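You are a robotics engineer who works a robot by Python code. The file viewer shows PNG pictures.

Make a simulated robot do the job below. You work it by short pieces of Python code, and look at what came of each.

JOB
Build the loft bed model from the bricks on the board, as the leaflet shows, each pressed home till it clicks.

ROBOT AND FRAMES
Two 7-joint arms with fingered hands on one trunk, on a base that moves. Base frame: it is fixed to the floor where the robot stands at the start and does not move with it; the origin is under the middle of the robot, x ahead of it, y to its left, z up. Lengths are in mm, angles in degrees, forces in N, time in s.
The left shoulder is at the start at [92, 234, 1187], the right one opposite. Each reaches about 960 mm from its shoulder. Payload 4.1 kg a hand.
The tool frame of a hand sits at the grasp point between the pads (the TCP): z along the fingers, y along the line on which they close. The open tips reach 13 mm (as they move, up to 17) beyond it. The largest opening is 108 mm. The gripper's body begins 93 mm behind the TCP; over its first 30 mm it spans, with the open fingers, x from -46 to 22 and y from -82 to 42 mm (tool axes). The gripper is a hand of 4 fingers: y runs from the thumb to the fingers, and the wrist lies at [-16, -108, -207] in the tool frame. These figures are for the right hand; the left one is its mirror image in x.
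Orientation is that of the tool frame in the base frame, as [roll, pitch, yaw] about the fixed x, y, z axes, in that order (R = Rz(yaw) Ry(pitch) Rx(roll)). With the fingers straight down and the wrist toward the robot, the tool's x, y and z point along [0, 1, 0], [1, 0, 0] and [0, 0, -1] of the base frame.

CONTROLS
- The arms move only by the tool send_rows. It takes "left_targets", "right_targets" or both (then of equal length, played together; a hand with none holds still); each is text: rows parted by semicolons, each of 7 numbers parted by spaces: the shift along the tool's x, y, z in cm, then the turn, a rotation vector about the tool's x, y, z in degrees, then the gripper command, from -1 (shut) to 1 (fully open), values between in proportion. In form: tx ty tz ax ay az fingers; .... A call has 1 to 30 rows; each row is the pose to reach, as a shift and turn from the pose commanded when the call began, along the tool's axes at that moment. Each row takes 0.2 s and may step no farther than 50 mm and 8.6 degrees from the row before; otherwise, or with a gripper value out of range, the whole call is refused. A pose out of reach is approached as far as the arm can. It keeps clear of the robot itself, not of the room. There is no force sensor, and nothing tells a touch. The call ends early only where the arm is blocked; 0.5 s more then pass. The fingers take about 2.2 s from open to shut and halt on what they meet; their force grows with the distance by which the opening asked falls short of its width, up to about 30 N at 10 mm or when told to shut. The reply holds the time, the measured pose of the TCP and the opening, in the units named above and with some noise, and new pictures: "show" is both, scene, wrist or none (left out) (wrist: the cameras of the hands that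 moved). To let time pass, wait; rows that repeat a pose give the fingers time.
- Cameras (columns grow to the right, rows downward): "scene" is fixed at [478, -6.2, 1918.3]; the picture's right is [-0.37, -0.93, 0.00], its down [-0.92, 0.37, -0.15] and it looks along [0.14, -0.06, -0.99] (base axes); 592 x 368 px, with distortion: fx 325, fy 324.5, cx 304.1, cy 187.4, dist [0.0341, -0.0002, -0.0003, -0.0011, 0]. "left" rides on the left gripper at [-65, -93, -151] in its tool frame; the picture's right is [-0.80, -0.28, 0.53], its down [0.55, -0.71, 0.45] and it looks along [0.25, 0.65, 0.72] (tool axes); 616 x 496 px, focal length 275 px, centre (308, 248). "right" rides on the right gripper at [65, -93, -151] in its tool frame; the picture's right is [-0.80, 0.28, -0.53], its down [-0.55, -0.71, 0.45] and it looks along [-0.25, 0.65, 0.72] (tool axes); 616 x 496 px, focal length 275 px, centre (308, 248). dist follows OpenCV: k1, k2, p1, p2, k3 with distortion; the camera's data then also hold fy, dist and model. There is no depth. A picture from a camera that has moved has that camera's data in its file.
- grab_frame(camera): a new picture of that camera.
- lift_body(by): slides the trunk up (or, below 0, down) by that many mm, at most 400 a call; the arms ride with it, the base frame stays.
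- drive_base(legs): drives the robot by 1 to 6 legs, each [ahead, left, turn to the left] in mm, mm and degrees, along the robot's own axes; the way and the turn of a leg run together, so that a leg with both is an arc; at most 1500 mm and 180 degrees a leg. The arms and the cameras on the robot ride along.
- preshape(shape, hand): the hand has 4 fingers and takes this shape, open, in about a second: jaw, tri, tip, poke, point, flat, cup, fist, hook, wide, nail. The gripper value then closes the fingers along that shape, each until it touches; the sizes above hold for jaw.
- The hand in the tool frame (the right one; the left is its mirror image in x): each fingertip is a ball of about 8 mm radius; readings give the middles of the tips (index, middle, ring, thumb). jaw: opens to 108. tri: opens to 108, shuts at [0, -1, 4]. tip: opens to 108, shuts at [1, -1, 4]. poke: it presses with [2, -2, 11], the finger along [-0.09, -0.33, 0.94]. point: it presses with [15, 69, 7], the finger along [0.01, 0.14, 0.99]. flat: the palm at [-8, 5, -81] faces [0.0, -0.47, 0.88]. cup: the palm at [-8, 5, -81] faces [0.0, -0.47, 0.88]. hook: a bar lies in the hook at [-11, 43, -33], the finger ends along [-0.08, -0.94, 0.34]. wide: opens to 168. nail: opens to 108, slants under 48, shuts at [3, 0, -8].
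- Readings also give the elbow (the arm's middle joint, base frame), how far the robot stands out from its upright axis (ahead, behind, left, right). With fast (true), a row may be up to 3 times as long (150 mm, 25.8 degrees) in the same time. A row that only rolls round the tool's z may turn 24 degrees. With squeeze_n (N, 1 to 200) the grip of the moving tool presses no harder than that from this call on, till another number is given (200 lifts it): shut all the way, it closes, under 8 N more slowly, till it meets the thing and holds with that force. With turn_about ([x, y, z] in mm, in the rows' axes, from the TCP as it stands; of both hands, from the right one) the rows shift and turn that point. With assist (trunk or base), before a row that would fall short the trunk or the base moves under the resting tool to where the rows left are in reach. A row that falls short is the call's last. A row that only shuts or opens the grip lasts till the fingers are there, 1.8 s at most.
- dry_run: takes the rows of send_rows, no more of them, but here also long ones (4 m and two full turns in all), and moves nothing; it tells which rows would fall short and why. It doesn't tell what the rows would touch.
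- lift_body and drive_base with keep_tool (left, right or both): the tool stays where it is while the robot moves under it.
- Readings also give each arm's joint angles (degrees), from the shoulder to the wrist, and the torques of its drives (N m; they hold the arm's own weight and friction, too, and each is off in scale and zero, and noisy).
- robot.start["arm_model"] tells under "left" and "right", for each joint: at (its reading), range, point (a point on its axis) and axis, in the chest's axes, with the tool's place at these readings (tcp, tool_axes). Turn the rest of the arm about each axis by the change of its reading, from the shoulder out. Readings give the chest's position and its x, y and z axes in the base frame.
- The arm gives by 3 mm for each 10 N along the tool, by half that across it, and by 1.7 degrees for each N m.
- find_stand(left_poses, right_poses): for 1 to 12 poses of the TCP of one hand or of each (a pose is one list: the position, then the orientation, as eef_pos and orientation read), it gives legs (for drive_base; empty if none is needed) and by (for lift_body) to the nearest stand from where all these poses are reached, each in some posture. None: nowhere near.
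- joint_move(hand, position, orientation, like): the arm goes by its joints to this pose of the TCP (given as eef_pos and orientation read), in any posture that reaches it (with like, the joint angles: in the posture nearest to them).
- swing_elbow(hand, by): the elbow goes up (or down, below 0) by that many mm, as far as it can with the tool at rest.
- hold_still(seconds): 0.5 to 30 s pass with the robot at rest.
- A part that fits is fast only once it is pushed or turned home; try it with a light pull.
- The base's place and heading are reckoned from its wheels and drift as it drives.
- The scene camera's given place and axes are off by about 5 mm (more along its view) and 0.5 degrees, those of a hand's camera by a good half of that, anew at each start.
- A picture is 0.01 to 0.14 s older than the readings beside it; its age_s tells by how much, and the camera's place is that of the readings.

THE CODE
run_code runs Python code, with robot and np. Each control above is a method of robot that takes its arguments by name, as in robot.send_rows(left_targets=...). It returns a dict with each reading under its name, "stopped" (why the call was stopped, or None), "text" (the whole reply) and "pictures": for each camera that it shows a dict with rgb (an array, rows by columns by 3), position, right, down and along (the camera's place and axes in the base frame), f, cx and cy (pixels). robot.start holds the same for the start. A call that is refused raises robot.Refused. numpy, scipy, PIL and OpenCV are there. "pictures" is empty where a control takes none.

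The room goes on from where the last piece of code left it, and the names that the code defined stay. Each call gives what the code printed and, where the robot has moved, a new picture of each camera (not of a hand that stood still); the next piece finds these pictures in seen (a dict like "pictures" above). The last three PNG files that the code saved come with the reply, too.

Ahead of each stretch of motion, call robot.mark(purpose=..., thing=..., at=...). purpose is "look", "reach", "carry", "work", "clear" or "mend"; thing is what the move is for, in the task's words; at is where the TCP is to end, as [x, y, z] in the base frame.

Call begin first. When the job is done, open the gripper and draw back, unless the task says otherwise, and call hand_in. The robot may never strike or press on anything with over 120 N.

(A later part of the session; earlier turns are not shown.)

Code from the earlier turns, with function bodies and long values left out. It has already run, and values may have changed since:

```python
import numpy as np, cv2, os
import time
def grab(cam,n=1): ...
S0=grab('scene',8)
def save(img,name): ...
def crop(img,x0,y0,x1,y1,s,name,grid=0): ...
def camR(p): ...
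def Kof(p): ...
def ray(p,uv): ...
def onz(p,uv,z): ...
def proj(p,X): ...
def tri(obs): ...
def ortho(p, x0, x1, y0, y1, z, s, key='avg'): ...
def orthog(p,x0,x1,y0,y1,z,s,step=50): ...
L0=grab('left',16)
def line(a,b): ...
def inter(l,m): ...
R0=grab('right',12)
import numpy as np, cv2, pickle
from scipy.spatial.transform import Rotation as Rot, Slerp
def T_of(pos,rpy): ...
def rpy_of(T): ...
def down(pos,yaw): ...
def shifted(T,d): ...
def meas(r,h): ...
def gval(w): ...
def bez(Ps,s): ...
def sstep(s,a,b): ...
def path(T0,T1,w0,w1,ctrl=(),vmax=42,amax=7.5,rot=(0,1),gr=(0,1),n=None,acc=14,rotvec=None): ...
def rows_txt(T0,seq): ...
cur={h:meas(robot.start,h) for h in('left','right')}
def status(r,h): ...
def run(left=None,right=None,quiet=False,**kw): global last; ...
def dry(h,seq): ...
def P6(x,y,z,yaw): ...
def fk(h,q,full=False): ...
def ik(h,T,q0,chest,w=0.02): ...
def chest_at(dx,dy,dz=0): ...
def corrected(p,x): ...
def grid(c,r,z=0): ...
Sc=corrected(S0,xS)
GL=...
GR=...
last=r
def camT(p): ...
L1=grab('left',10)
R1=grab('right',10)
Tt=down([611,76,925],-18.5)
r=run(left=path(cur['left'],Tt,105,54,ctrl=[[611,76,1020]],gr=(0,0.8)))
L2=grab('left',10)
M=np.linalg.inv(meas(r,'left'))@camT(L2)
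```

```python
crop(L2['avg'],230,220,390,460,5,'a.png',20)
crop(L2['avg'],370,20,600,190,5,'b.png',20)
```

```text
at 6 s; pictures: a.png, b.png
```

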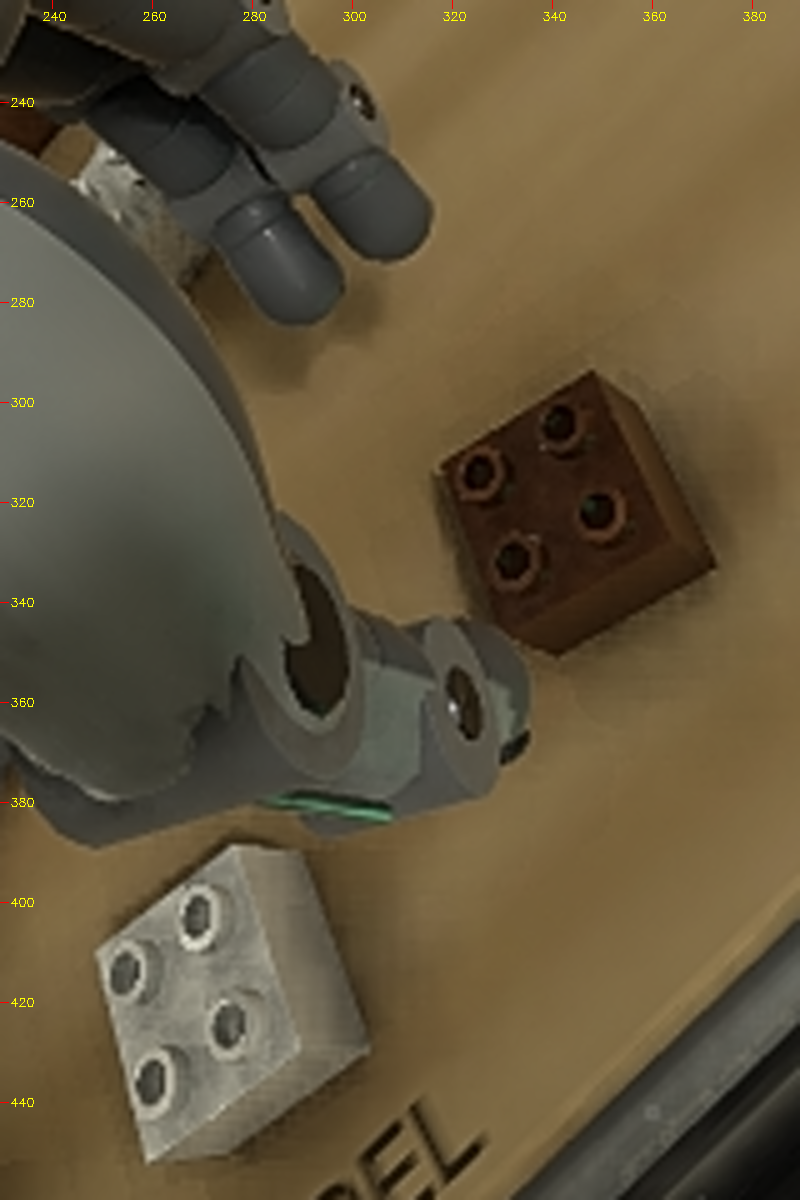

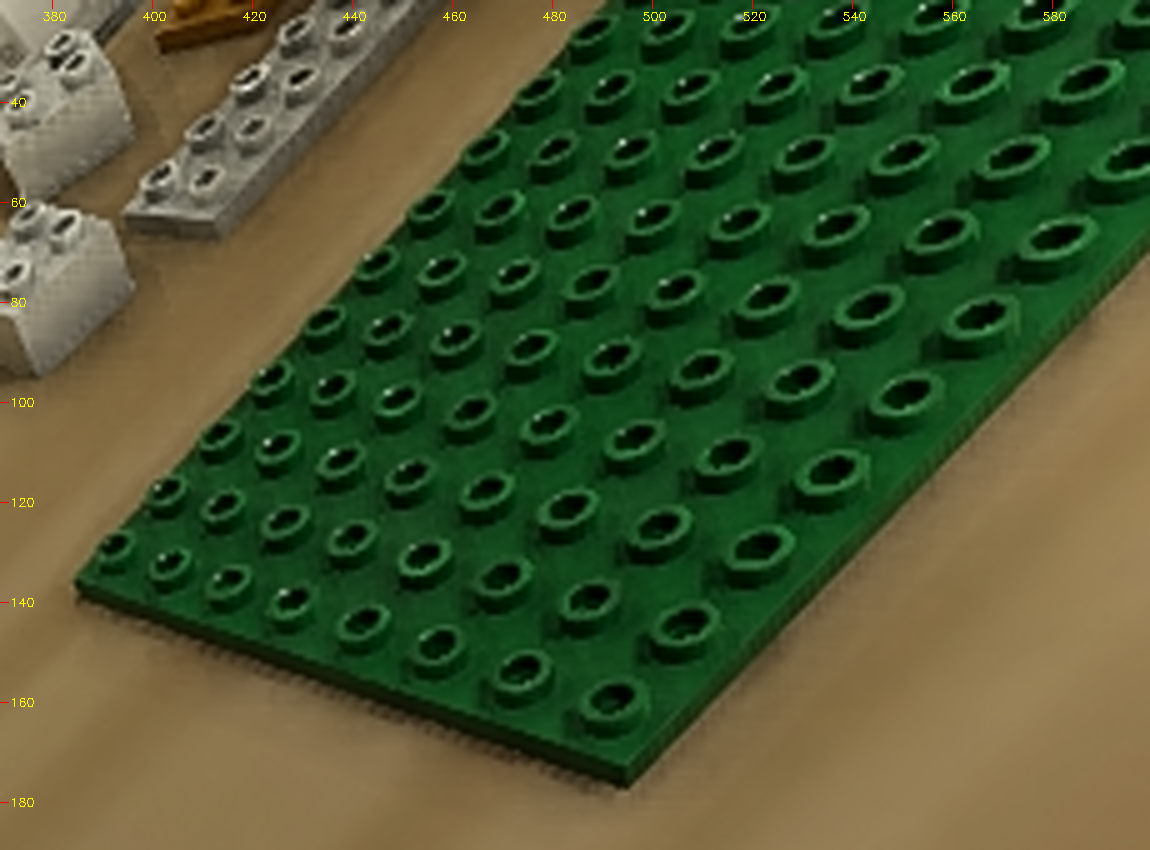

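```python
lib2 = r'''
GEO=dict(Ro=4.7,Ri=3.0,hs=4.0,gap=0.2,hb=19.2,hp=6.4,h0=3.2,lip=3.2)
def Tz(x,y,z,yaw): return T_of([x,y,z],[0,0,yaw])
def part(nx,ny,kind,T): return dict(nx=nx,ny=ny,kind=kind,T=T)
def height(o,G=None): G=G or GEO; return {'b':G['hb'],'s':G['hb'],'p':G['hp'],'0':G['h0']}[o['kind']]
NL=12
def cast(o,O,D,G):
    Ti=np.linalg.inv(o['T']); Oo=(Ti[:3,:3]@O+Ti[:3,3]).astype(np.float32); d=D@Ti[:3,:3].T.astype(np.float32)
    H=height(o,G); a=o['nx']*8-G['gap']/2; b=o['ny']*8-G['gap']/2
    pl=[((0,0,1),H),((1,0,0),a),((-1,0,0),a),((0,1,0),b),((0,-1,0),b),((0,0,-1),0)]
    if o['kind']=='s':
        n=np.array([H-G['lip'],0,a]); n=n/np.linalg.norm(n); pl.append((n,n[2]*H))
    tin=np.full(len(d),-1e9,np.float32); tout=np.full(len(d),1e9,np.float32); lab=np.zeros(len(d),np.int8)
    for k,(n,c) in enumerate(pl):
        n=np.array(n,np.float32); dn=d@n; dn[dn==0]=1e-9; t=(c-Oo@n)/dn
        m=(dn<0)&(t>tin); tin[m]=t[m]; lab[m]=min(k,5)
        tout=np.where(dn>0,np.minimum(tout,t),tout)
    T=np.where((tin<tout)&(tin>0),tin,np.inf).astype(np.float32)
    nxy=np.zeros((len(d),2),np.float32)
    t1=(H+G['hs']-Oo[2])/d[:,2]; t0=(H-Oo[2])/d[:,2]
    p1=Oo[:2]+d[:,:2]*t1[:,None]; p0=Oo[:2]+d[:,:2]*t0[:,None]
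    N=np.array([o['nx'],o['ny']],np.float32); hi=N-1
    if o['kind']=='s': hi[0]=0
    A=(d[:,:2]**2).sum(1)
    for pp in (p1,p0):
        c=(np.clip(np.floor(pp/16+N/2),0,hi)+0.5-N/2)*16
        e=p1-c; r2=(e**2).sum(1)
        top=(r2<G['Ro']**2)&(t1>0)&(t1<T)
        T[top]=t1[top]; lab[top]=np.where(r2[top]<G['Ri']**2,7,6); nxy[top]=e[top]/G['Ro']
        B=(e*d[:,:2]).sum(1); disc=B*B-A*(r2-G['Ro']**2); s=(-B-np.sqrt(np.maximum(disc,0)))/A
        sd=(disc>0)&(s>0)&(t1+s<t0)&(t1>0)&(t1+s<T)
        T[sd]=(t1+s)[sd]; lab[sd]=8; nxy[sd]=(e[sd]+d[sd,:2]*s[sd,None])/G['Ro']
    return T,lab,nxy
def corners(o,G=None,pad=0):
    G=G or GEO; a=o['nx']*8+pad;b=o['ny']*8+pad;H=height(o,G)+G['hs']+pad
    return np.array([[x,y,z,1] for x in(-a,a) for y in(-b,b) for z in(-pad,H)])@o['T'].T
class View:
    def __init__(s,p,focus,pad=5,ss=3,sig=None,hp=3.0,mask=None):
        s.p=p; s.ss=ss; s.sig=sig if sig is not None else p.get('sig',0.5); s.hp=hp; s.sharp=p.get('sharp',0)
        im=p['avg']; Hh,Ww=im.shape[:2]; M=np.zeros((Hh,Ww),np.uint8)
        for o in focus:
            uv=proj(p,corners(o)[:,:3]); cv2.fillConvexPoly(M,cv2.convexHull(np.clip(uv,-3000,3000).round().astype(np.int32)),1)
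        M=cv2.dilate(M,cv2.getStructuringElement(cv2.MORPH_ELLIPSE,(2*pad+1,2*pad+1)))
        M[:2]=0;M[-2:]=0;M[:,:2]=0;M[:,-2:]=0
        hm=p.get('hand'); 
        if hm is not None: M[hm>0]=0
        if mask is not None: M[mask>0]=0
        ys,xs=np.nonzero(M); s.x0=max(xs.min()-3,0);s.x1=min(xs.max()+4,Ww);s.y0=max(ys.min()-3,0);s.y1=min(ys.max()+4,Hh)
        s.M=M[s.y0:s.y1,s.x0:s.x1].astype(np.float32); s.im=im[s.y0:s.y1,s.x0:s.x1].astype(np.float32); s.idx=s.M>0
        u=(np.arange((s.x1-s.x0)*ss)+0.5)/ss-0.5+s.x0; v=(np.arange((s.y1-s.y0)*ss)+0.5)/ss-0.5+s.y0
        U,V=np.meshgrid(u,v); rs=np.random.RandomState(0); U=U+(rs.rand(*U.shape)-.5)/ss; V=V+(rs.rand(*U.shape)-.5)/ss
        s.D=ray(p,np.c_[U.ravel(),V.ravel()]).astype(np.float32).reshape(*U.shape,3)
        s.den=cv2.GaussianBlur(s.M,(0,0),hp)+1e-6
        s.y=s.HP(s.im)
    def HP(s,a):
        if a.ndim==2: a=a[...,None]
        b=cv2.GaussianBlur(a*s.M[...,None],(0,0),s.hp).reshape(a.shape)/s.den[...,None]
        return (a-b)[s.idx]
    def dn(s,a):
        h,w=s.M.shape; a=cv2.resize(a,(w,h),interpolation=cv2.INTER_AREA)
        if s.sig>0.2: a=cv2.GaussianBlur(a,(0,0),s.sig)
        if s.sharp: a=a+s.sharp*(a-cv2.GaussianBlur(a,(0,0),1.0))
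        return a
    def labels(s,objs,G):
        sh=s.D.shape[:2]; Z=np.full(sh,np.inf,np.float32); L=np.full(sh,-1,np.int16); Nn=np.zeros((*sh,2),np.float32)
        for k,o in enumerate(objs):
            cs=corners(o,G)[:,:3]
            if ((cs-s.p['position'])@s.p['along']).min()<5: continue
            uv=proj(s.p,cs); a=np.floor((uv.min(0)-1-[s.x0,s.y0])*s.ss).astype(int); b=np.ceil((uv.max(0)+2-[s.x0,s.y0])*s.ss).astype(int)
            a=np.maximum(a,0); b=np.minimum(b,sh[::-1])
            if (b<=a).any(): continue
            sl=(slice(a[1],b[1]),slice(a[0],b[0])); d=s.D[sl]
            T,lab,n=cast(o,s.p['position'],d.reshape(-1,3),G); T=T.reshape(d.shape[:2]); m=T<Z[sl]
            Z[sl][m]=T[m]; L[sl][m]=lab.reshape(m.shape)[m].astype(np.int16)+k*NL; Nn[sl][m]=n.reshape(*m.shape,2)[m]
        return L,Nn
    def basis(s,L,Nn):
        keys=[];B=[]
        for l in np.unique(L):
            if l<0: continue
            m=(L==l).astype(np.float32)
            if m.sum()<2*s.ss**2: continue
            keys.append((l,0)); B.append(s.HP(s.dn(m))[:,0])
            if l%NL==8:
                for j in(0,1): keys.append((l,j+1)); B.append(s.HP(s.dn(m*Nn[...,j]))[:,0])
        return keys,np.stack(B,1)
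    def shade(s,L,Nn,keys,C,nobj):
        tab=np.zeros((3,nobj*NL+1,3),np.float32)
        for (l,j),c in zip(keys,C): tab[j,l]=c
        return s.dn(tab[0][L]+tab[1][L]*Nn[...,:1]+tab[2][L]*Nn[...,1:])
def fitv(v,make,x0,steps,iters=8,prior=None,verbose=False):
    "make(x)->(objs,G). returns x, information matrix, rms"
    x=np.array(x0,float); w=np.ones(len(v.y)); steps=np.array(steps,float)
    for it in range(iters):
        objs,G=make(x); L,Nn=v.labels(objs,G); keys,B=v.basis(L,Nn)
        for _ in range(2):
            Bw=B*w[:,None]; BB=Bw.T@B+1e-2*np.eye(B.shape[1]); C=np.linalg.solve(BB,Bw.T@v.y); res=v.y-B@C
            e=np.linalg.norm(res,axis=1); sc=max(np.percentile(e,75)*2.0,4.); w=1/(1+(e/sc)**2)
        J=[]
        for i in range(len(x)):
            ims=[]
            for sg in(1,-1):
                xx=x.copy(); xx[i]+=sg*steps[i]; o2,G2=make(xx); ims.append(v.shade(*v.labels(o2,G2),keys,C,len(objs)))
            j=v.HP((ims[0]-ims[1])/(2*steps[i])); j=j-B@np.linalg.solve(BB,Bw.T@j); J.append(j)
        J=np.array(J); s2=(w*e*e).sum()/w.sum()
        Hh=np.einsum('ipc,jpc,p->ij',J,J,w)/s2/6; g=np.einsum('ipc,pc,p->i',J,res,w)/s2/6
        Hp=Hh.copy()
        if prior is not None: Hp=Hh+np.diag(1/np.array(prior)**2.); g=g-(x-x0)/np.array(prior)**2.
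        dx=np.linalg.solve(Hp+1e-6*np.eye(len(x)),g); x+=dx*(1.3 if it<iters-2 else 1)
        if verbose: print(it,x.round(2),np.sqrt(s2).round(2))
        if np.abs(dx/steps).max()<0.06: break
    v.fit=(objs,G); v.expl=1-(w*e*e).sum()/(w*(v.y**2).sum(1)).sum()
    return x,Hh,np.sqrt(s2)
def dT(x):
    T=np.eye(4); T[:3,3]=x[:3]; T[:3,:3]=Rot.from_rotvec(np.radians(x[3:6])).as_matrix(); return T
def logT(T): return np.r_[T[:3,3],Rot.from_matrix(T[:3,:3]).as_rotvec(degrees=True)]
def moved(o,x): q=dict(o); q['T']=o['T']@dT(x); return q
def fitpose(p,group,others=(),dof=(0,1,5),prior=None,iters=8,coarse=True,ref=None,mask=None,pad=5):
    "fit a rigid group of parts; dof in the frame of ref (default first part). returns T_ref, Info(6x6), explained"
    Tr=(group[0]['T'] if ref is None else ref).copy(); rel=[np.linalg.inv(Tr)@o['T'] for o in group]; dof=list(dof)
    size=max(max(o['nx'],o['ny']) for o in group)*8; st=np.array([.3,.3,.4]+[np.degrees(.35/size)]*3)
    def mk(x):
        f=np.zeros(6); f[dof]=x; T=Tr@dT(f); return [dict(o,T=T@r) for o,r in zip(group,rel)]+list(others),GEO
    x=np.zeros(len(dof))
    if coarse:
        pb=dict(p); pb['avg']=cv2.GaussianBlur(p['avg'],(0,0),1.8); pb['sharp']=0
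        v=View(pb,group,pad=pad+4,ss=2,sig=np.hypot(1.8,p.get('sig',.5)),hp=6,mask=mask); x,_,_=fitv(v,mk,x,st[dof]*2.5,iters=7,prior=prior)
        f=np.zeros(6); f[dof]=x; Tr=Tr@dT(f) if prior is None else Tr
        if prior is None: x=x*0
    v=View(p,mk(x)[0][:len(group)],pad=pad,mask=mask)
    if prior is None: x,Hh,rms=fitv(v,mk,x,st[dof],iters=iters)
    else: x,Hh,rms=fitv(v,mk,x,st[dof],iters=iters,prior=prior)
    f=np.zeros(6); f[dof]=x; I=np.zeros((6,6)); I[np.ix_(dof,dof)]=Hh
    return Tr@dT(f),I,v.expl
def overlay(p,objs,s=5,pad=15,focus=None,col=(0,255,255),studs=True):
    uv=np.vstack([proj(p,corners(o)[:,:3]) for o in (focus or objs)]); Hh,Ww=p['avg'].shape[:2]
    x0,y0=np.maximum(uv.min(0)-pad,0).astype(int); x1,y1=np.minimum(uv.max(0)+pad,[Ww,Hh]).astype(int)
    c=np.clip(cv2.resize(p['avg'][y0:y1,x0:x1],None,fx=s,fy=s,interpolation=cv2.INTER_CUBIC),0,255).astype(np.uint8).copy()
    def pl(P,T,closed=False):
        q=(proj(p,np.array(P,float)@T[:3,:3].T+T[:3,3])-[x0,y0]+.5)*s-.5; cv2.polylines(c,[(q*16).round().astype(np.int32)],closed,col,1,cv2.LINE_AA,4)
    for o in objs:
        a=o['nx']*8-GEO['gap']/2;b=o['ny']*8-GEO['gap']/2;H=height(o); O=(np.linalg.inv(o['T'])@np.r_[p['position'],1])[:3]
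        a2=0 if o['kind']=='s' else a; Hl=GEO['lip'] if o['kind']=='s' else H
        pl([[-a,-b,H],[a2,-b,H],[a2,b,H],[-a,b,H]],o['T'],True)
        if o['kind']=='s': pl([[0,-b,H],[a,-b,Hl],[a,b,Hl],[0,b,H]],o['T'])
        for sg in(-1,1):
            hh=Hl if sg>0 else H
            if sg*O[0]>a: pl([[sg*a,-b,hh],[sg*a,-b,0],[sg*a,b,0],[sg*a,b,hh]],o['T'])
            if sg*O[1]>b: pl([[-a,sg*b,H],[-a,sg*b,0],[a,sg*b,0],[a,sg*b,Hl]],o['T'])
        th=np.linspace(0,2*np.pi,20)
        if studs:
          for i in range(1 if o['kind']=='s' else o['nx']):
            for j in range(o['ny']):
                pl(np.c_[(i+.5-o['nx']/2)*16+GEO['Ro']*np.cos(th),(j+.5-o['ny']/2)*16+GEO['Ro']*np.sin(th),np.full(20,H+GEO['hs'])],o['T'])
    if p.get('hand') is not None:
        m=cv2.resize(p['hand'][y0:y1,x0:x1],(c.shape[1],c.shape[0]),interpolation=cv2.INTER_NEAREST)
        cs,_=cv2.findContours(m,cv2.RETR_LIST,cv2.CHAIN_APPROX_SIMPLE); cv2.drawContours(c,cs,-1,(255,0,255),1)
    return c
def tile(ims):
    h=max(i.shape[0] for i in ims); return np.hstack([np.pad(i,((0,h-i.shape[0]),(0,6),(0,0))) for i in ims])
def show(T): return np.r_[T[:3,3],rpy_of(T)].round(2)
'''
open('lib2.py','w').write(lib2); exec(lib2)
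for p in (L0,L1,L2): p['sig']=0.0; p['sharp']=0.4
for p in (R0,R1): p['sig']=0.8
base=part(8,12,'0',Tz(*grid(6,4)[:2],866,-2))
t=time.time()
T,I,e=fitpose(L0,[base],dof=range(6)); print(show(T),e,np.sqrt(np.diag(np.linalg.inv(I))),time.time()-t); base['T']=T; TL0=T
T,I,e=fitpose(L1,[base],dof=range(6)); print(show(T),e,np.sqrt(np.diag(np.linalg.inv(I)))); TL1=T
T,I,e=fitpose(L2,[dict(base,T=TL1)],dof=range(6)); print(show(T),e,np.sqrt(np.diag(np.linalg.inv(I)))); TL2=T
save(overlay(L2,[dict(base,T=TL2)],s=4),'a.png')
```

```text
[ 662.82 -185.48  867.5     1.04   -0.6    -1.61] 0.3261587146357353 [0.08 0.09 0.15 0.07 0.08 0.04] 23.070031881332397
[ 663.09 -184.78  867.48    0.75    1.13   -2.03] 0.2178837585969895 [0.09 0.1  0.22 0.13 0.12 0.06]
[ 664.68 -186.32  865.81    0.37    0.06   -1.9 ] 0.7716622349823195 [0.02 0.02 0.02 0.01 0.01 0.01]
at 6 s; pictures: a.png
```

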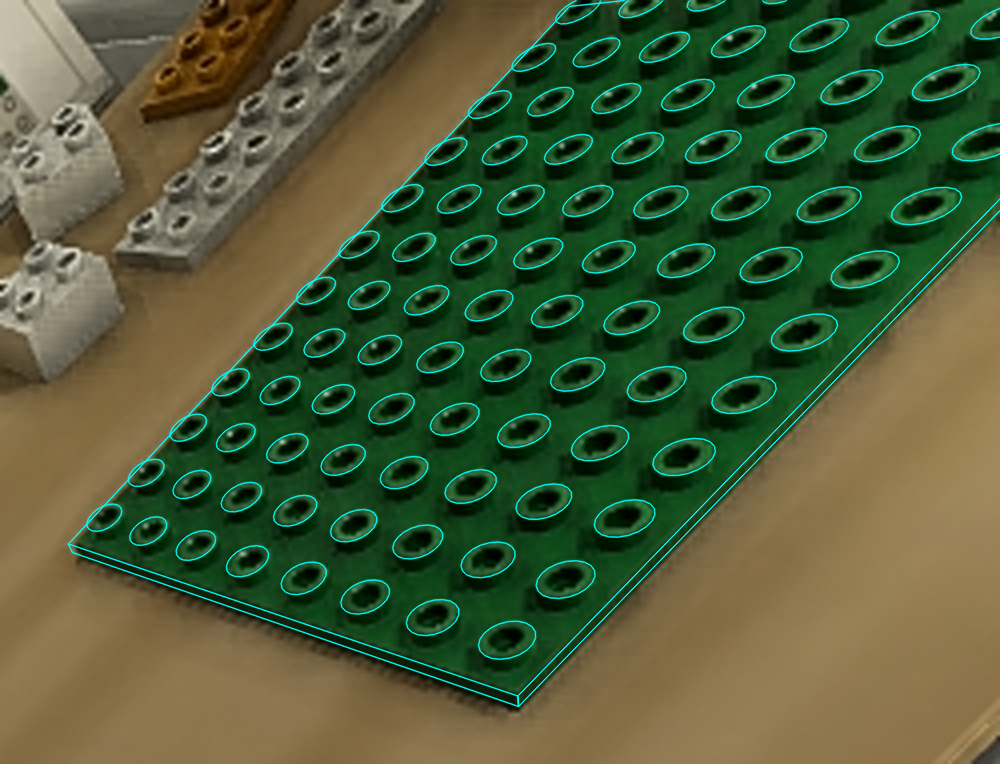

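```python
print(os.cpu_count())
def fitgeo(p,o,names,dof=range(6)):
    dof=list(dof); size=max(o['nx'],o['ny'])*8; st=np.array([.3,.3,.4]+[np.degrees(.35/size)]*3)[dof]
    def mk(x):
        f=np.zeros(6); f[dof]=x[:len(dof)]; G=dict(GEO); G.update(zip(names,x[len(dof):])); return [moved(o,f)],G
    v=View(p,[o]); x,Hh,rms=fitv(v,mk,np.r_[np.zeros(len(dof)),[GEO[n] for n in names]],np.r_[st,[.25]*len(names)],iters=10)
    sd=np.sqrt(np.diag(np.linalg.inv(Hh)))
    print(show(mk(x)[0][0]['T']),{n:(round(a,2),round(b,2)) for n,a,b in zip(names,x[len(dof):],sd[len(dof):])},round(v.expl,3)); return mk(x)[0][0]
o=fitgeo(L2,dict(base,T=TL2),['Ro','Ri','hs','h0'])
w3=part(2,2,'b',Tz(598,168,866,-7)); T,I,e=fitpose(L2,[w3]); w3['T']=T; print(show(T),e)
fitgeo(L2,w3,['Ro','Ri','hs','hb','gap'],dof=(0,1,2,5))
ba=part(2,2,'b',Tz(612,75,866,-18)); T,I,e=fitpose(L2,[ba]); ba['T']=T; print(show(T),e)
fitgeo(L2,ba,['Ro','Ri','hs','hb','gap'],dof=(0,1,2,5))
ra=part(2,12,'p',Tz(790,-293,866,-2)); T,I,e=fitpose(L2,[ra]); ra['T']=T; print(show(T),e)
fitgeo(L2,ra,['hs','hp'],dof=(0,1,2,5))
save(tile([overlay(L2,[w3],7),overlay(L2,[ba],7)]),'a.png')
```

```text
2
[ 665.18 -187.02  864.27    0.24    0.03   -1.91] {'Ro': (np.float64(4.61), np.float64(0.01)), 'Ri': (np.float64(2.8), np.float64(0.01)), 'hs': (np.float64(4.16), np.float64(0.02)), 'h0': (np.float64(3.96), np.float64(0.03))} 0.822
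[598.66 169.02 866.     0.     0.   -10.79] 0.6453365770121752
[599.42 169.89 865.67   0.     0.   -10.52] {'Ro': (np.float64(4.53), np.float64(0.03)), 'Ri': (np.float64(2.88), np.float64(0.03)), 'hs': (np.float64(4.02), np.float64(0.06)), 'hb': (np.float64(18.17), np.float64(0.08)), 'gap': (np.float64(1.12), np.float64(0.05))} 0.799
[610.87  77.42 866.     0.     0.   -18.42] 0.4398796836356772
[611.31  77.53 865.31   0.     0.   -18.33] {'Ro': (np.float64(4.52), np.float64(0.05)), 'Ri': (np.float64(2.87), np.float64(0.05)), 'hs': (np.float64(3.95), np.float64(0.1)), 'hb': (np.float64(18.8), np.float64(0.13)), 'gap': (np.float64(1.39), np.float64(0.06))} 0.689
[ 791.49 -294.79  866.      0.      0.     -2.61] 0.1654624231565225
[ 792.6  -294.21  866.75    0.      0.     -2.68] {'hs': (np.float64(6.28), np.float64(0.24)), 'hp': (np.float64(3.55), np.float64(0.2))} 0.319
at 6 s; pictures: a.png
```

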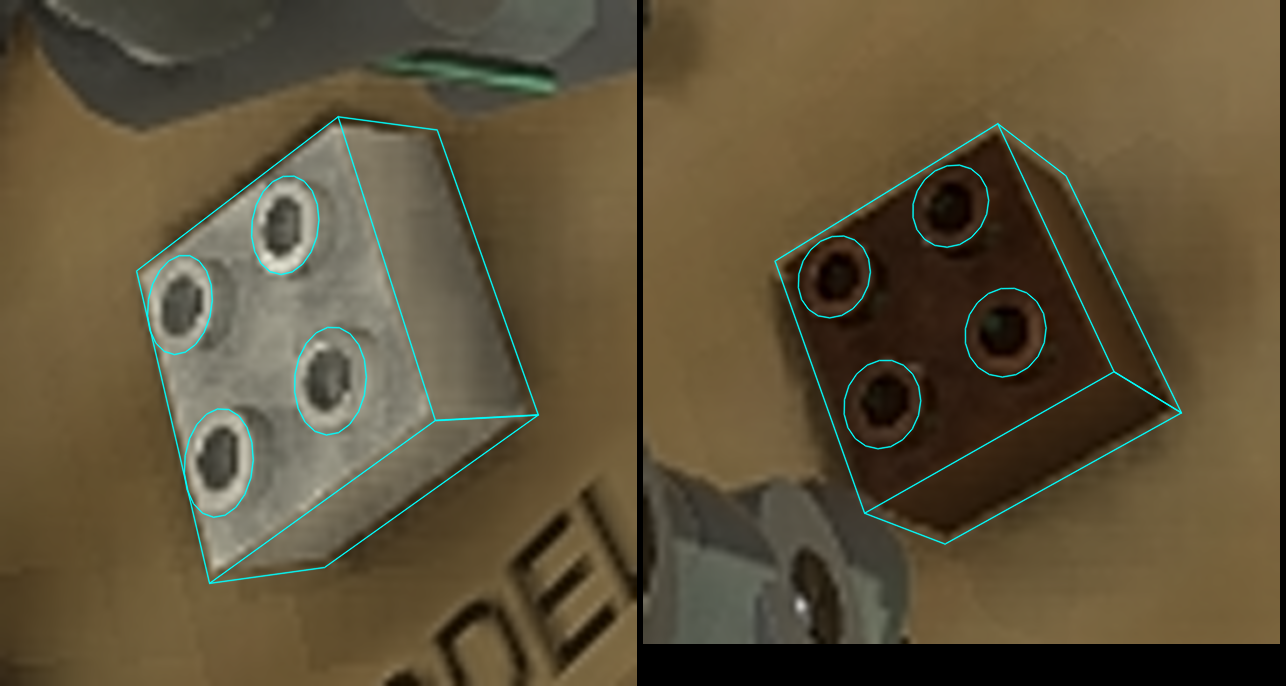

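```python
GEO.update(Ro=4.6,Ri=2.82,hs=4.1,h0=4.0,gap=0.9,hb=19.2)
base['T']=o['T']
res={}
for n,p in (('L2',L2),('L0',L0),('L1',L1),('R0',R0),('R1',R1)):
    best=None
    for dx,dy in (((0,0),) if n=='L2' else ((0,0),(2,0),(0,2),(-2,0),(0,-2))):
        T,I,e=fitpose(p,[dict(base,T=shifted(base['T'],[dx,dy,0]))],dof=(0,1),coarse=False,iters=2)
        if best is None or e>best[2]: best=(T,I,e)
    T,I,e=fitpose(p,[dict(base,T=best[0])],dof=range(6),coarse=False,iters=8)
    res[n]=(T,I); print(n,show(T),round(e,3),np.sqrt(np.diag(np.linalg.inv(I))))
```

```text
L2 [ 665.55 -187.52  863.83    0.14   -0.     -1.95] 0.82 [0.01 0.02 0.02 0.01 0.01 0.01]
L0 [ 664.29 -188.57  865.07    0.06   -0.16   -2.  ] 0.694 [0.03 0.03 0.06 0.03 0.03 0.02]
L1 [ 663.28 -187.97  864.75    0.14    0.01   -2.02] 0.719 [0.02 0.03 0.06 0.03 0.04 0.02]
R0 [ 659.39 -187.52  869.84   -0.21   -1.02   -2.19] 0.782 [0.1  0.06 0.13 0.07 0.06 0.05]
R1 [ 659.08 -186.4   869.      0.19   -1.06   -2.  ] 0.764 [0.06 0.04 0.1  0.05 0.05 0.03]
at 6 s; pictures: none, as the robot has not moved
```

```python
MOUNT={}
for h,ps in (('left',((L0,robot.start),(L2,last))),('right',((R0,robot.start),))):
    sg=-1 if h=='left' else 1
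    MOUNT[h]=T_of([sg*64.6,-92.7,-150.3],[32.0,sg*32.17,sg*160.48])
def toolT(p,h): return camT(p)@np.linalg.inv(MOUNT[h])
def tipsview(p,h,tips,s=7,box=(250,230,370,400),T=None):
    T=toolT(p,h) if T is None else T; x0,y0,x1,y1=box
    c=np.clip(cv2.resize(p['avg'][y0:y1,x0:x1],None,fx=s,fy=s,interpolation=cv2.INTER_CUBIC)*1.4,0,255).astype(np.uint8).copy()
    for t in tips:
        X=T[:3,:3]@t+T[:3,3]; d=X-p['position']; d/=np.linalg.norm(d); a=np.cross(d,[0,0,1]);a/=np.linalg.norm(a);b=np.cross(d,a)
        th=np.linspace(0,2*np.pi,40); q=(proj(p,X+8*(np.outer(np.cos(th),a)+np.outer(np.sin(th),b)))-[x0,y0]+.5)*s-.5
        cv2.polylines(c,[(q*16).round().astype(np.int32)],True,(0,255,255),1,cv2.LINE_AA,4)
    return c
print(show(toolT(L2,'left')),show(cur['left']))
for z in (863.8,865):
    T,I,e=fitpose(L2,[dict(ba,T=Tz(611.3,77.5,z,-18.3))],coarse=False); print(show(T),e)
save(tile([tipsview(L2,'left',np.array(last['left_fingertips'])[[0,1,3]],s=6),tipsview(R1,'right',np.array(last['right_fingertips']),s=4,box=(250,200,390,450))]),'a.png')
```

```text
[ 610.46   77.6   926.05 -179.98   -0.34   71.5 ] [611.   76.  925.  180.    0.   71.5]
[611.96  77.74 863.8    0.     0.   -18.31] 0.6617427861688324
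[611.28  77.57 865.     0.     0.   -18.26] 0.6122256572796102
at 6 s; pictures: a.png
```

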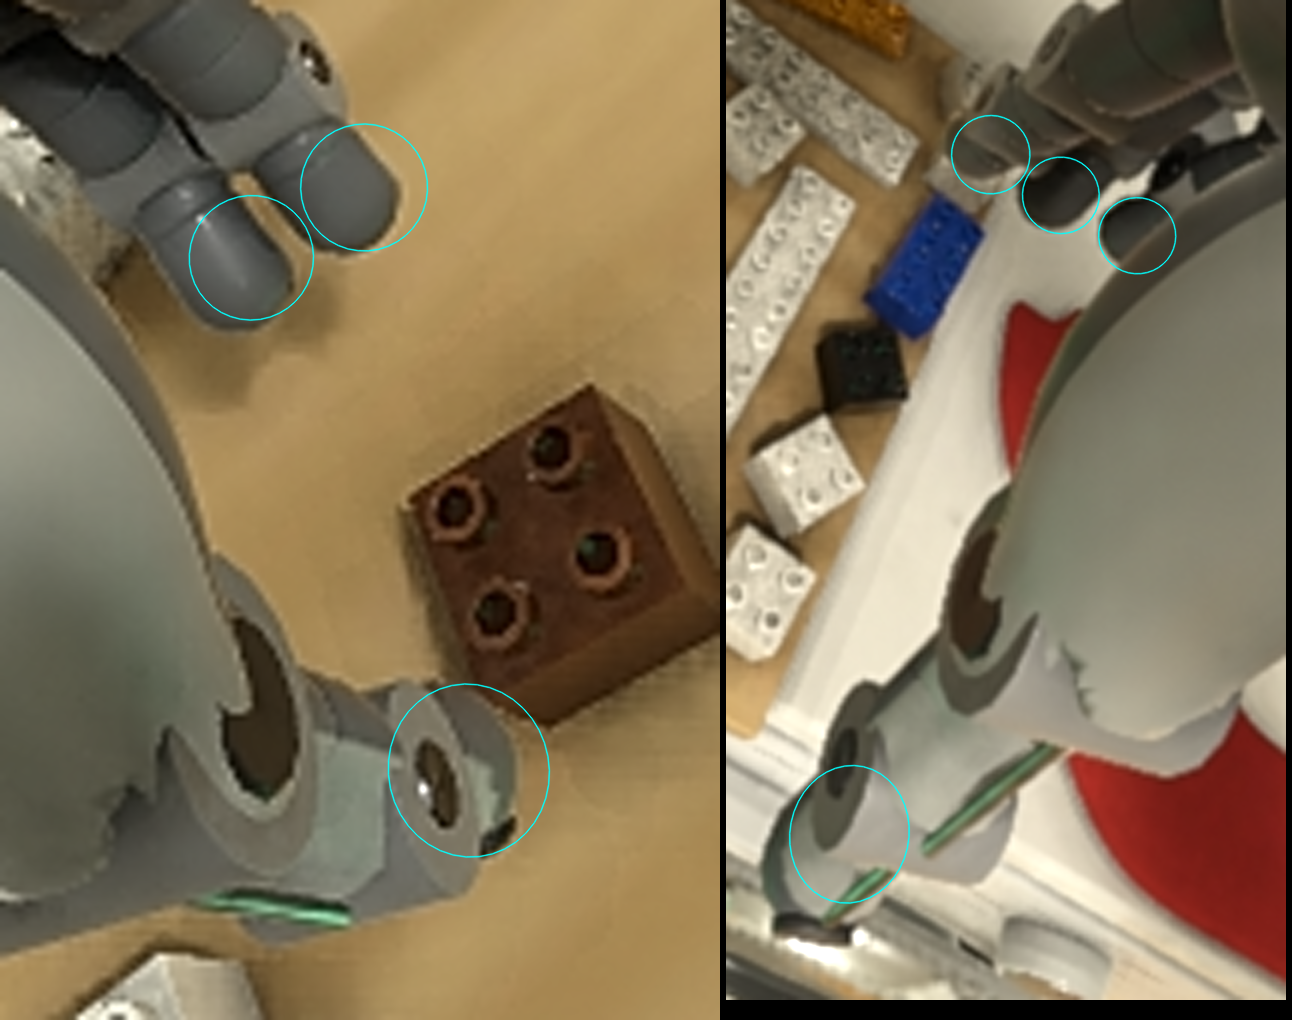

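```python
def actual(h,n=1):
    p=grab(h,n); 
    if h=='left': p['sig']=0.0; p['sharp']=0.4
    else: p['sig']=0.8
    p['h']=h; p['tips']=np.array(last[h+'_fingertips']); p['meas']=meas(last,h); p['cmd']=cur[h].copy(); p['w']=last[h+'_grip_width']
    return p
def sync(h,p): cur[h]=toolT(p,h)
sync('left',L2)
Tg=down([610.6,75.6,882],-18.3)
seq=path(cur['left'],Tg,54,46,vmax=16,acc=8)
r=run(left=seq+[(Tg,18)])
L3=actual('left',8); print(show(toolT(L3,'left')))
save(tipsview(L3,'left',L3['tips'][[0,1,3]],s=7,box=(250,240,370,370)),'a.png')
```

```text
left t 8.2 pos [610.2, 74.0, 884.1] rpy [180.0, 0.1, 71.6] | meas-cmd [-0.4 -1.6  2.1] [-0.1  0.  -0.1] w 22.9 stop None
   tips [[-9.9, 19.5, 3.8], [9.3, 18.9, 3.8], [26.5, -7.4, -59.0], [0.9, -21.7, 3.2]]
[ 609.     75.77  883.31 -179.93    0.15   71.68]
at 8 s; pictures: scene, left, a.png
```

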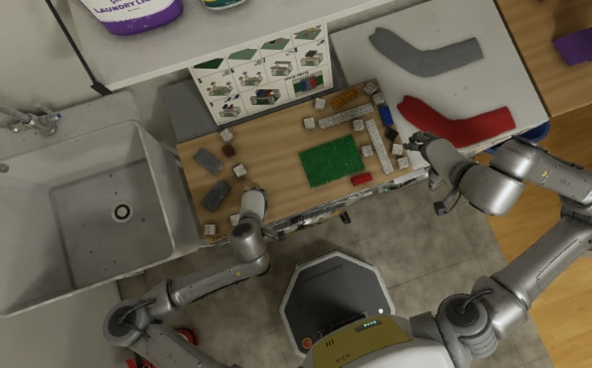

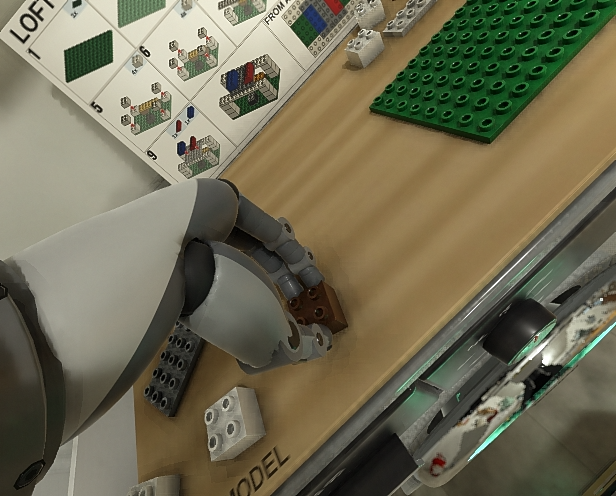

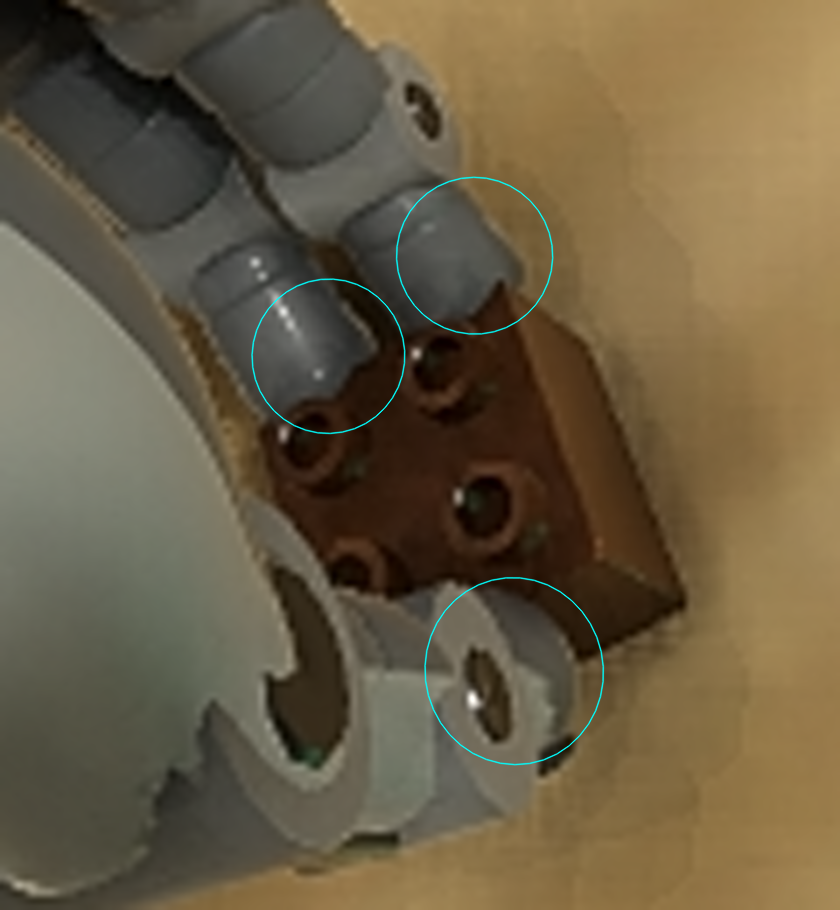

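```python
lib3=r'''
def _tents(s):
    if not hasattr(s,'tent'):
        h,w=s.D.shape[:2]; ys,xs=np.nonzero(s.M); cy,cx=ys.mean()*s.ss,xs.mean()*s.ss
        a=np.arctan2(np.arange(h)[:,None]-cy,np.arange(w)[None]-cx); K=14
        s.tent=np.stack([np.maximum(0,1-np.abs((a-2*np.pi*k/K+np.pi)%(2*np.pi)-np.pi)*K/2/np.pi) for k in range(K)],-1).astype(np.float32)
    return s.tent
def _basis(s,L,Nn):
    keys=[];B=[]
    for l in np.unique(L):
        m=(L==l).astype(np.float32)
        if m.sum()<2*s.ss**2: continue
        if l<0:
            t=_tents(s)
            for k in range(t.shape[2]): keys.append((-1,k)); B.append(s.HP(s.dn(m*t[...,k]))[:,0])
            continue
        keys.append((l,0)); B.append(s.HP(s.dn(m))[:,0])
        if l%NL in(7,8):
            for j in(0,1): keys.append((l,j+1)); B.append(s.HP(s.dn(m*Nn[...,j]))[:,0])
    return keys,np.stack(B,1)
def _shade(s,L,Nn,keys,C,nobj):
    if getattr(s,'_C',None) is not C:
        tab=np.zeros((3,nobj*NL+1,3),np.float32); t=_tents(s); cb=np.zeros((t.shape[2],3),np.float32)
        for (l,j),c in zip(keys,C):
            if l<0: cb[j]=c
            else: tab[j,l]=c
        s._C=C; s._tab=tab; s._bg=t@cb
    tab=s._tab
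    im=tab[0][L]; m=(L%NL>=7)&(L>=0); Lm=L[m]; n=Nn[m]; im[m]+=tab[1][Lm]*n[:,:1]+tab[2][Lm]*n[:,1:]
    m=L<0; im[m]=s._bg[m]
    return s.dn(im)
View.basis=_basis; View.shade=_shade
def polymask(polys,shape=(496,616)):
    m=np.zeros(shape,np.uint8)
    for P_ in polys: cv2.fillPoly(m,[np.round(P_).astype(np.int32)],1)
    return m
'''
open('lib3.py','w').write(lib3); exec(lib3)
th=np.array([(0,215),(135,310),(255,485),(318,535),(348,582),(440,572),(535,582),(588,645),(590,745),(535,820),(400,860),(0,910)])/7+[250,240]
HM={('left','tri'):polymask([np.vstack([[(0,255),(200,175),(240,185),(240,240)],th,[(180,330),(40,496),(0,496)]])])}
L3['hand']=HM['left','tri']
T,I,e=fitpose(L3,[dict(base,T=res['L2'][0])],dof=range(6),coarse=False); res['L3']=(T,I); print('base',show(T),e)
T2,I2,e=fitpose(L2,[dict(base,T=res['L2'][0])],dof=range(6),coarse=False); res['L2']=(T2,I2); print('base L2',show(T2),e)
for dof in ((0,1,5),(0,1,2,5),range(6)):
    T,I,e=fitpose(L3,[dict(ba,T=Tz(611,77.7,863.8,-18.3))],dof=dof,coarse=False,iters=12); dof=list(dof); print(show(T),e,np.sqrt(np.diag(np.linalg.inv(I[np.ix_(dof,dof)]))), 'in tool',show(np.linalg.inv(toolT(L3,'left'))@T))
save(overlay(L3,[dict(ba,T=T)],s=9),'a.png')
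```

```text
base [ 665.23 -187.6   862.89   -0.07   -0.     -1.91] 0.8336945741180432
base L2 [ 665.85 -187.93  863.44    0.06   -0.01   -1.98] 0.8365472850348737
[609.78  79.   863.8    0.     0.   -20.29] 0.3704870398066148 [0.08 0.05 0.26] in tool [   3.36   -0.25   19.51 -179.84    0.06   91.98]
[610.5   79.13 862.7    0.     0.   -20.3 ] 0.3691120624001606 [0.16 0.1  0.23 0.27] in tool [   3.71    0.4    20.61 -179.84    0.06   91.98]
[611.08  78.94 862.62  -0.02  -0.94 -20.57] 0.3474230715151312 [0.21 0.12 0.25 0.35 0.51 0.32] in tool [   3.72    1.01   20.69 -179.86    1.01   92.26]
at 8 s; pictures: a.png
```

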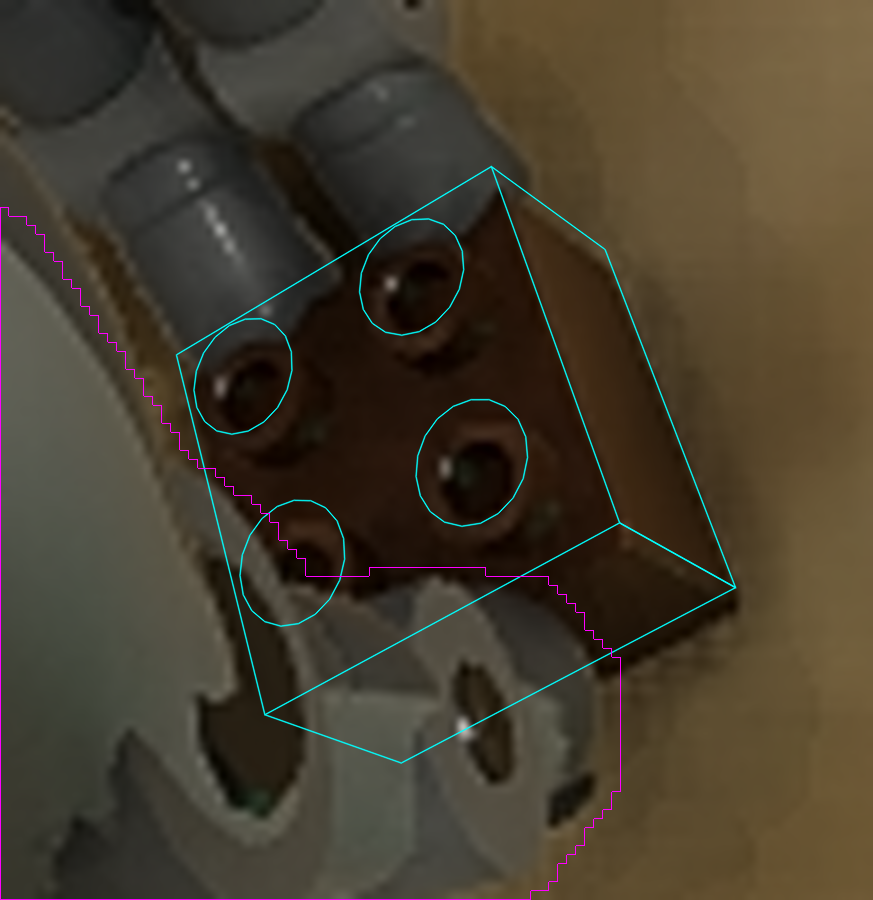

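```python
lib4=r'''
def score(v,objs):
    L,Nn=v.labels(objs,GEO); keys,B=v.basis(L,Nn); C=np.linalg.solve(B.T@B+1e-2*np.eye(B.shape[1]),B.T@v.y)
    e=np.linalg.norm(v.y-B@C,axis=1); sc=max(np.percentile(np.linalg.norm(v.y,axis=1),60),4.)
    return np.log1p((e/sc)**2).mean()
def search(p,group,others=(),rng=3,step=1.,yaws=(0,),ref=None,mask=None,blur=0):
    Tr=(group[0]['T'] if ref is None else ref); rel=[np.linalg.inv(Tr)@o['T'] for o in group]
    if blur:
        p=dict(p); p['avg']=cv2.GaussianBlur(p['avg'],(0,0),blur); p['sig']=np.hypot(blur,p.get('sig',.5)); p['sharp']=0
    v=View(p,group,pad=int(rng*1.5)+3,ss=2,mask=mask,hp=3+blur); best=(1e9,None)
    for a in yaws:
      for x in np.arange(-rng,rng+.01,step):
        for y in np.arange(-rng,rng+.01,step):
            T=Tr@dT([x,y,0,0,0,a]); sc=score(v,[dict(o,T=T@r) for o,r in zip(group,rel)]+list(others))
            if sc<best[0]: best=(sc,T)
    return best[1]
def sd(I):
    k=np.nonzero(np.diag(I)>0)[0]; return np.sqrt(np.diag(np.linalg.inv(I[np.ix_(k,k)]))).round(2)
'''
open('lib4.py','w').write(lib4); exec(lib4)
t=time.time()
T0=search(L3,[dict(ba,T=Tz(610,77.7,862.9,-18.3))]); print(show(T0),time.time()-t)
for dof in ((0,1,5),(0,1,2,5),range(6)):
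    T,I,e=fitpose(L3,[dict(ba,T=T0)],dof=dof,coarse=False,iters=12); print(show(T),round(e,3),sd(I), 'in tool',show(np.linalg.inv(toolT(L3,'left'))@T))
    if dof==(0,1,5): Tb=T
def bright(c,g=0.6): return (255*(c/255.)**g).astype(np.uint8)
save(bright(overlay(L3,[dict(ba,T=Tb)],s=9)),'a.png')
```

```text
[608.42  79.28 862.9    0.     0.   -18.3 ] 1.7225062847137451
[608.77  79.59 862.9    0.     0.   -20.07] 0.627 [0.04 0.03 0.16] in tool [   3.61   -1.39   20.41 -179.84    0.06   91.75]
[610.01  79.89 860.99   0.     0.   -20.33] 0.686 [0.08 0.05 0.12 0.14] in tool [   4.29   -0.31   22.31 -179.84    0.06   92.01]
[610.05  79.9  860.91  -0.07   0.06 -20.33] 0.686 [0.09 0.06 0.12 0.18 0.23 0.15] in tool [   4.3    -0.28   22.39 -179.92    0.     92.01]
at 8 s; pictures: a.png
```

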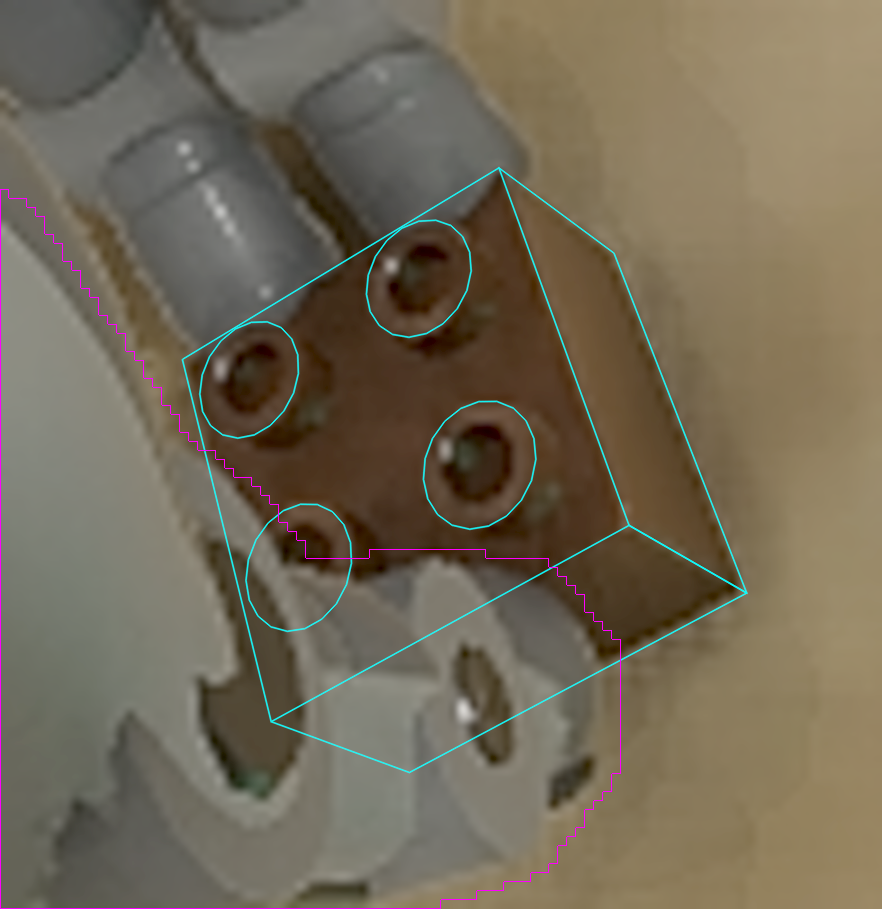

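```python
def setcam(p,T):
    q=dict(p); q['position']=T[:3,3].copy(); q['right'],q['down'],q['along']=T[:3,:3].T.copy(); return q
TB=Tz(665.3,-187.7,863.0,-1.95)
def tie(p,Tfit): return setcam(p,TB@np.linalg.inv(Tfit)@camT(p))
L2t=tie(L2,res['L2'][0]); L3t=tie(L3,res['L3'][0])
fitgeo(L3,dict(base,T=res['L3'][0]),['Ro','Ri','hs','h0','gap'])
fitgeo(L2,dict(base,T=res['L2'][0]),['Ro','Ri','hs','h0','gap'])
for p,o in ((L2t,dict(w3,T=Tz(600.5,171,863,-10.5))),(L3t,dict(w3,T=Tz(600.5,171,863,-10.5))),(L2t,dict(ba,T=Tz(612,77.7,863,-18.3))),(L3t,dict(ba,T=Tz(609,79.5,863,-20.2)))):
    o['T']=search(p,[o],rng=2); 
    fitgeo(p,o,['hs','hb','gap'],dof=(0,1,5))
    fitgeo(p,o,['hs','hb','gap'],dof=(0,1,2,5))
```

```text
[ 665.05 -187.39  862.11   -0.03    0.04   -1.91] {'Ro': (np.float64(4.64), np.float64(0.01)), 'Ri': (np.float64(2.83), np.float64(0.01)), 'hs': (np.float64(4.12), np.float64(0.02)), 'h0': (np.float64(4.91), np.float64(0.02)), 'gap': (np.float64(-0.69), np.float64(0.03))} 0.867
[ 665.99 -188.16  862.52    0.02    0.03   -2.02] {'Ro': (np.float64(4.61), np.float64(0.01)), 'Ri': (np.float64(2.82), np.float64(0.01)), 'hs': (np.float64(4.16), np.float64(0.02)), 'h0': (np.float64(4.68), np.float64(0.03)), 'gap': (np.float64(-0.48), np.float64(0.04))} 0.859
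[599.43 171.04 863.     0.     0.   -10.48] {'hs': (np.float64(4.05), np.float64(0.06)), 'hb': (np.float64(18.63), np.float64(0.08)), 'gap': (np.float64(0.98), np.float64(0.05))} 0.824
[599.48 171.1  862.9    0.     0.   -10.49] {'hs': (np.float64(4.05), np.float64(0.06)), 'hb': (np.float64(18.64), np.float64(0.09)), 'gap': (np.float64(0.97), np.float64(0.05))} 0.825
[599.2  172.05 863.     0.     0.   -10.58] {'hs': (np.float64(4.07), np.float64(0.03)), 'hb': (np.float64(18.58), np.float64(0.05)), 'gap': (np.float64(0.82), np.float64(0.03))} 0.868
[599.42 172.33 862.63   0.     0.   -10.57] {'hs': (np.float64(4.07), np.float64(0.03)), 'hb': (np.float64(18.62), np.float64(0.05)), 'gap': (np.float64(0.76), np.float64(0.04))} 0.867
[611.44  77.99 863.     0.     0.   -18.31] {'hs': (np.float64(4.11), np.float64(0.09)), 'hb': (np.float64(18.92), np.float64(0.09)), 'gap': (np.float64(1.2), np.float64(0.05))} 0.76
[611.38  77.97 863.14   0.     0.   -18.29] {'hs': (np.float64(4.12), np.float64(0.09)), 'hb': (np.float64(18.87), np.float64(0.1)), 'gap': (np.float64(1.21), np.float64(0.05))} 0.758
[609.41  79.53 863.     0.     0.   -20.43] {'hs': (np.float64(4.25), np.float64(0.1)), 'hb': (np.float64(18.71), np.float64(0.09)), 'gap': (np.float64(1.17), np.float64(0.07))} 0.682
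[609.6   79.58 862.71   0.     0.   -20.45] {'hs': (np.float64(4.23), np.float64(0.1)), 'hb': (np.float64(18.75), np.float64(0.11)), 'gap': (np.float64(1.12), np.float64(0.07))} 0.684
at 8 s; pictures: none, as the robot has not moved
```

```python
GEO.update(Ro=4.6,Ri=2.83,hs=4.1,h0=4.0,gap=1.0,hb=18.7)
lib2=lib2.replace("a=o['nx']*8-G['gap']/2; b=o['ny']*8-G['gap']/2\n    pl=","gp=-0.2 if o['kind']=='0' else G['gap']; a=o['nx']*8-gp/2; b=o['ny']*8-gp/2\n    pl=").replace("GEO=dict(Ro=4.7,Ri=3.0,hs=4.0,gap=0.2,hb=19.2,hp=6.4,h0=3.2,lip=3.2)","GEO=dict(Ro=4.6,Ri=2.83,hs=4.1,gap=1.0,hb=18.7,hp=6.4,h0=4.0,lip=3.2)")
open('lib2.py','w').write(lib2); exec(lib2); exec(lib3)
base['T']=TB
def slot(c,r,z=0,yaw=0,Tb=None): return (TB if Tb is None else Tb)@Tz((r-4)*16,(6-c)*16,GEO['h0']+z,yaw)
T,I,e=fitpose(L3t,[dict(ba,T=Tz(609.41,79.53,863,-20.43))],coarse=False); print(show(T),e)
G=np.linalg.inv(toolT(L3t,'left'))@T; print('in tool',show(G))
print('tool by plate',show(toolT(L3t,'left')),show(toolT(L2t,'left')))
sync('left',L3t)
Th=slot(8,6,14)@np.linalg.inv(G); print(show(Th))
robot.mark(purpose='carry',thing='first brown brick',at=list((slot(8,6,0)@np.linalg.inv(G))[:3,3]))
seq=path(cur['left'],Th,18,18,ctrl=[cur['left'][:3,3]+[0,0,75],Th[:3,3]+[0,0,65]],rot=(0.1,0.85),acc=12)
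r=run(left=seq)
L4=actual('left',8); L4['hand']=HM['left','tri']; print(show(toolT(L4,'left')))
```

```text
[609.51  79.58 863.     0.     0.   -20.38] 0.6810414544011132
in tool [   3.8    -0.96   20.75 -179.91    0.09   92.02]
tool by plate [ 609.27   75.69  883.75 -179.91    0.09   71.64] [ 609.8    77.88  925.33 -180.     -0.28   71.52]
[ 697.19 -224.54  901.75 -179.91    0.09   90.07]
left t 11.1 pos [701.2, -225.4, 902.4] rpy [179.8, 0.4, 89.9] | meas-cmd [ 4.  -0.9  0.6] [-0.3 -0.3 -0.2] w 19.0 stop None
   tips [[-9.3, 16.0, 4.5], [9.2, 17.3, 4.7], [27.3, -4.1, -70.7], [1.3, -21.6, 3.2]]
[ 699.18 -225.28  902.53 -179.99    0.39   89.9 ]
at 11 s; pictures: scene, left
```

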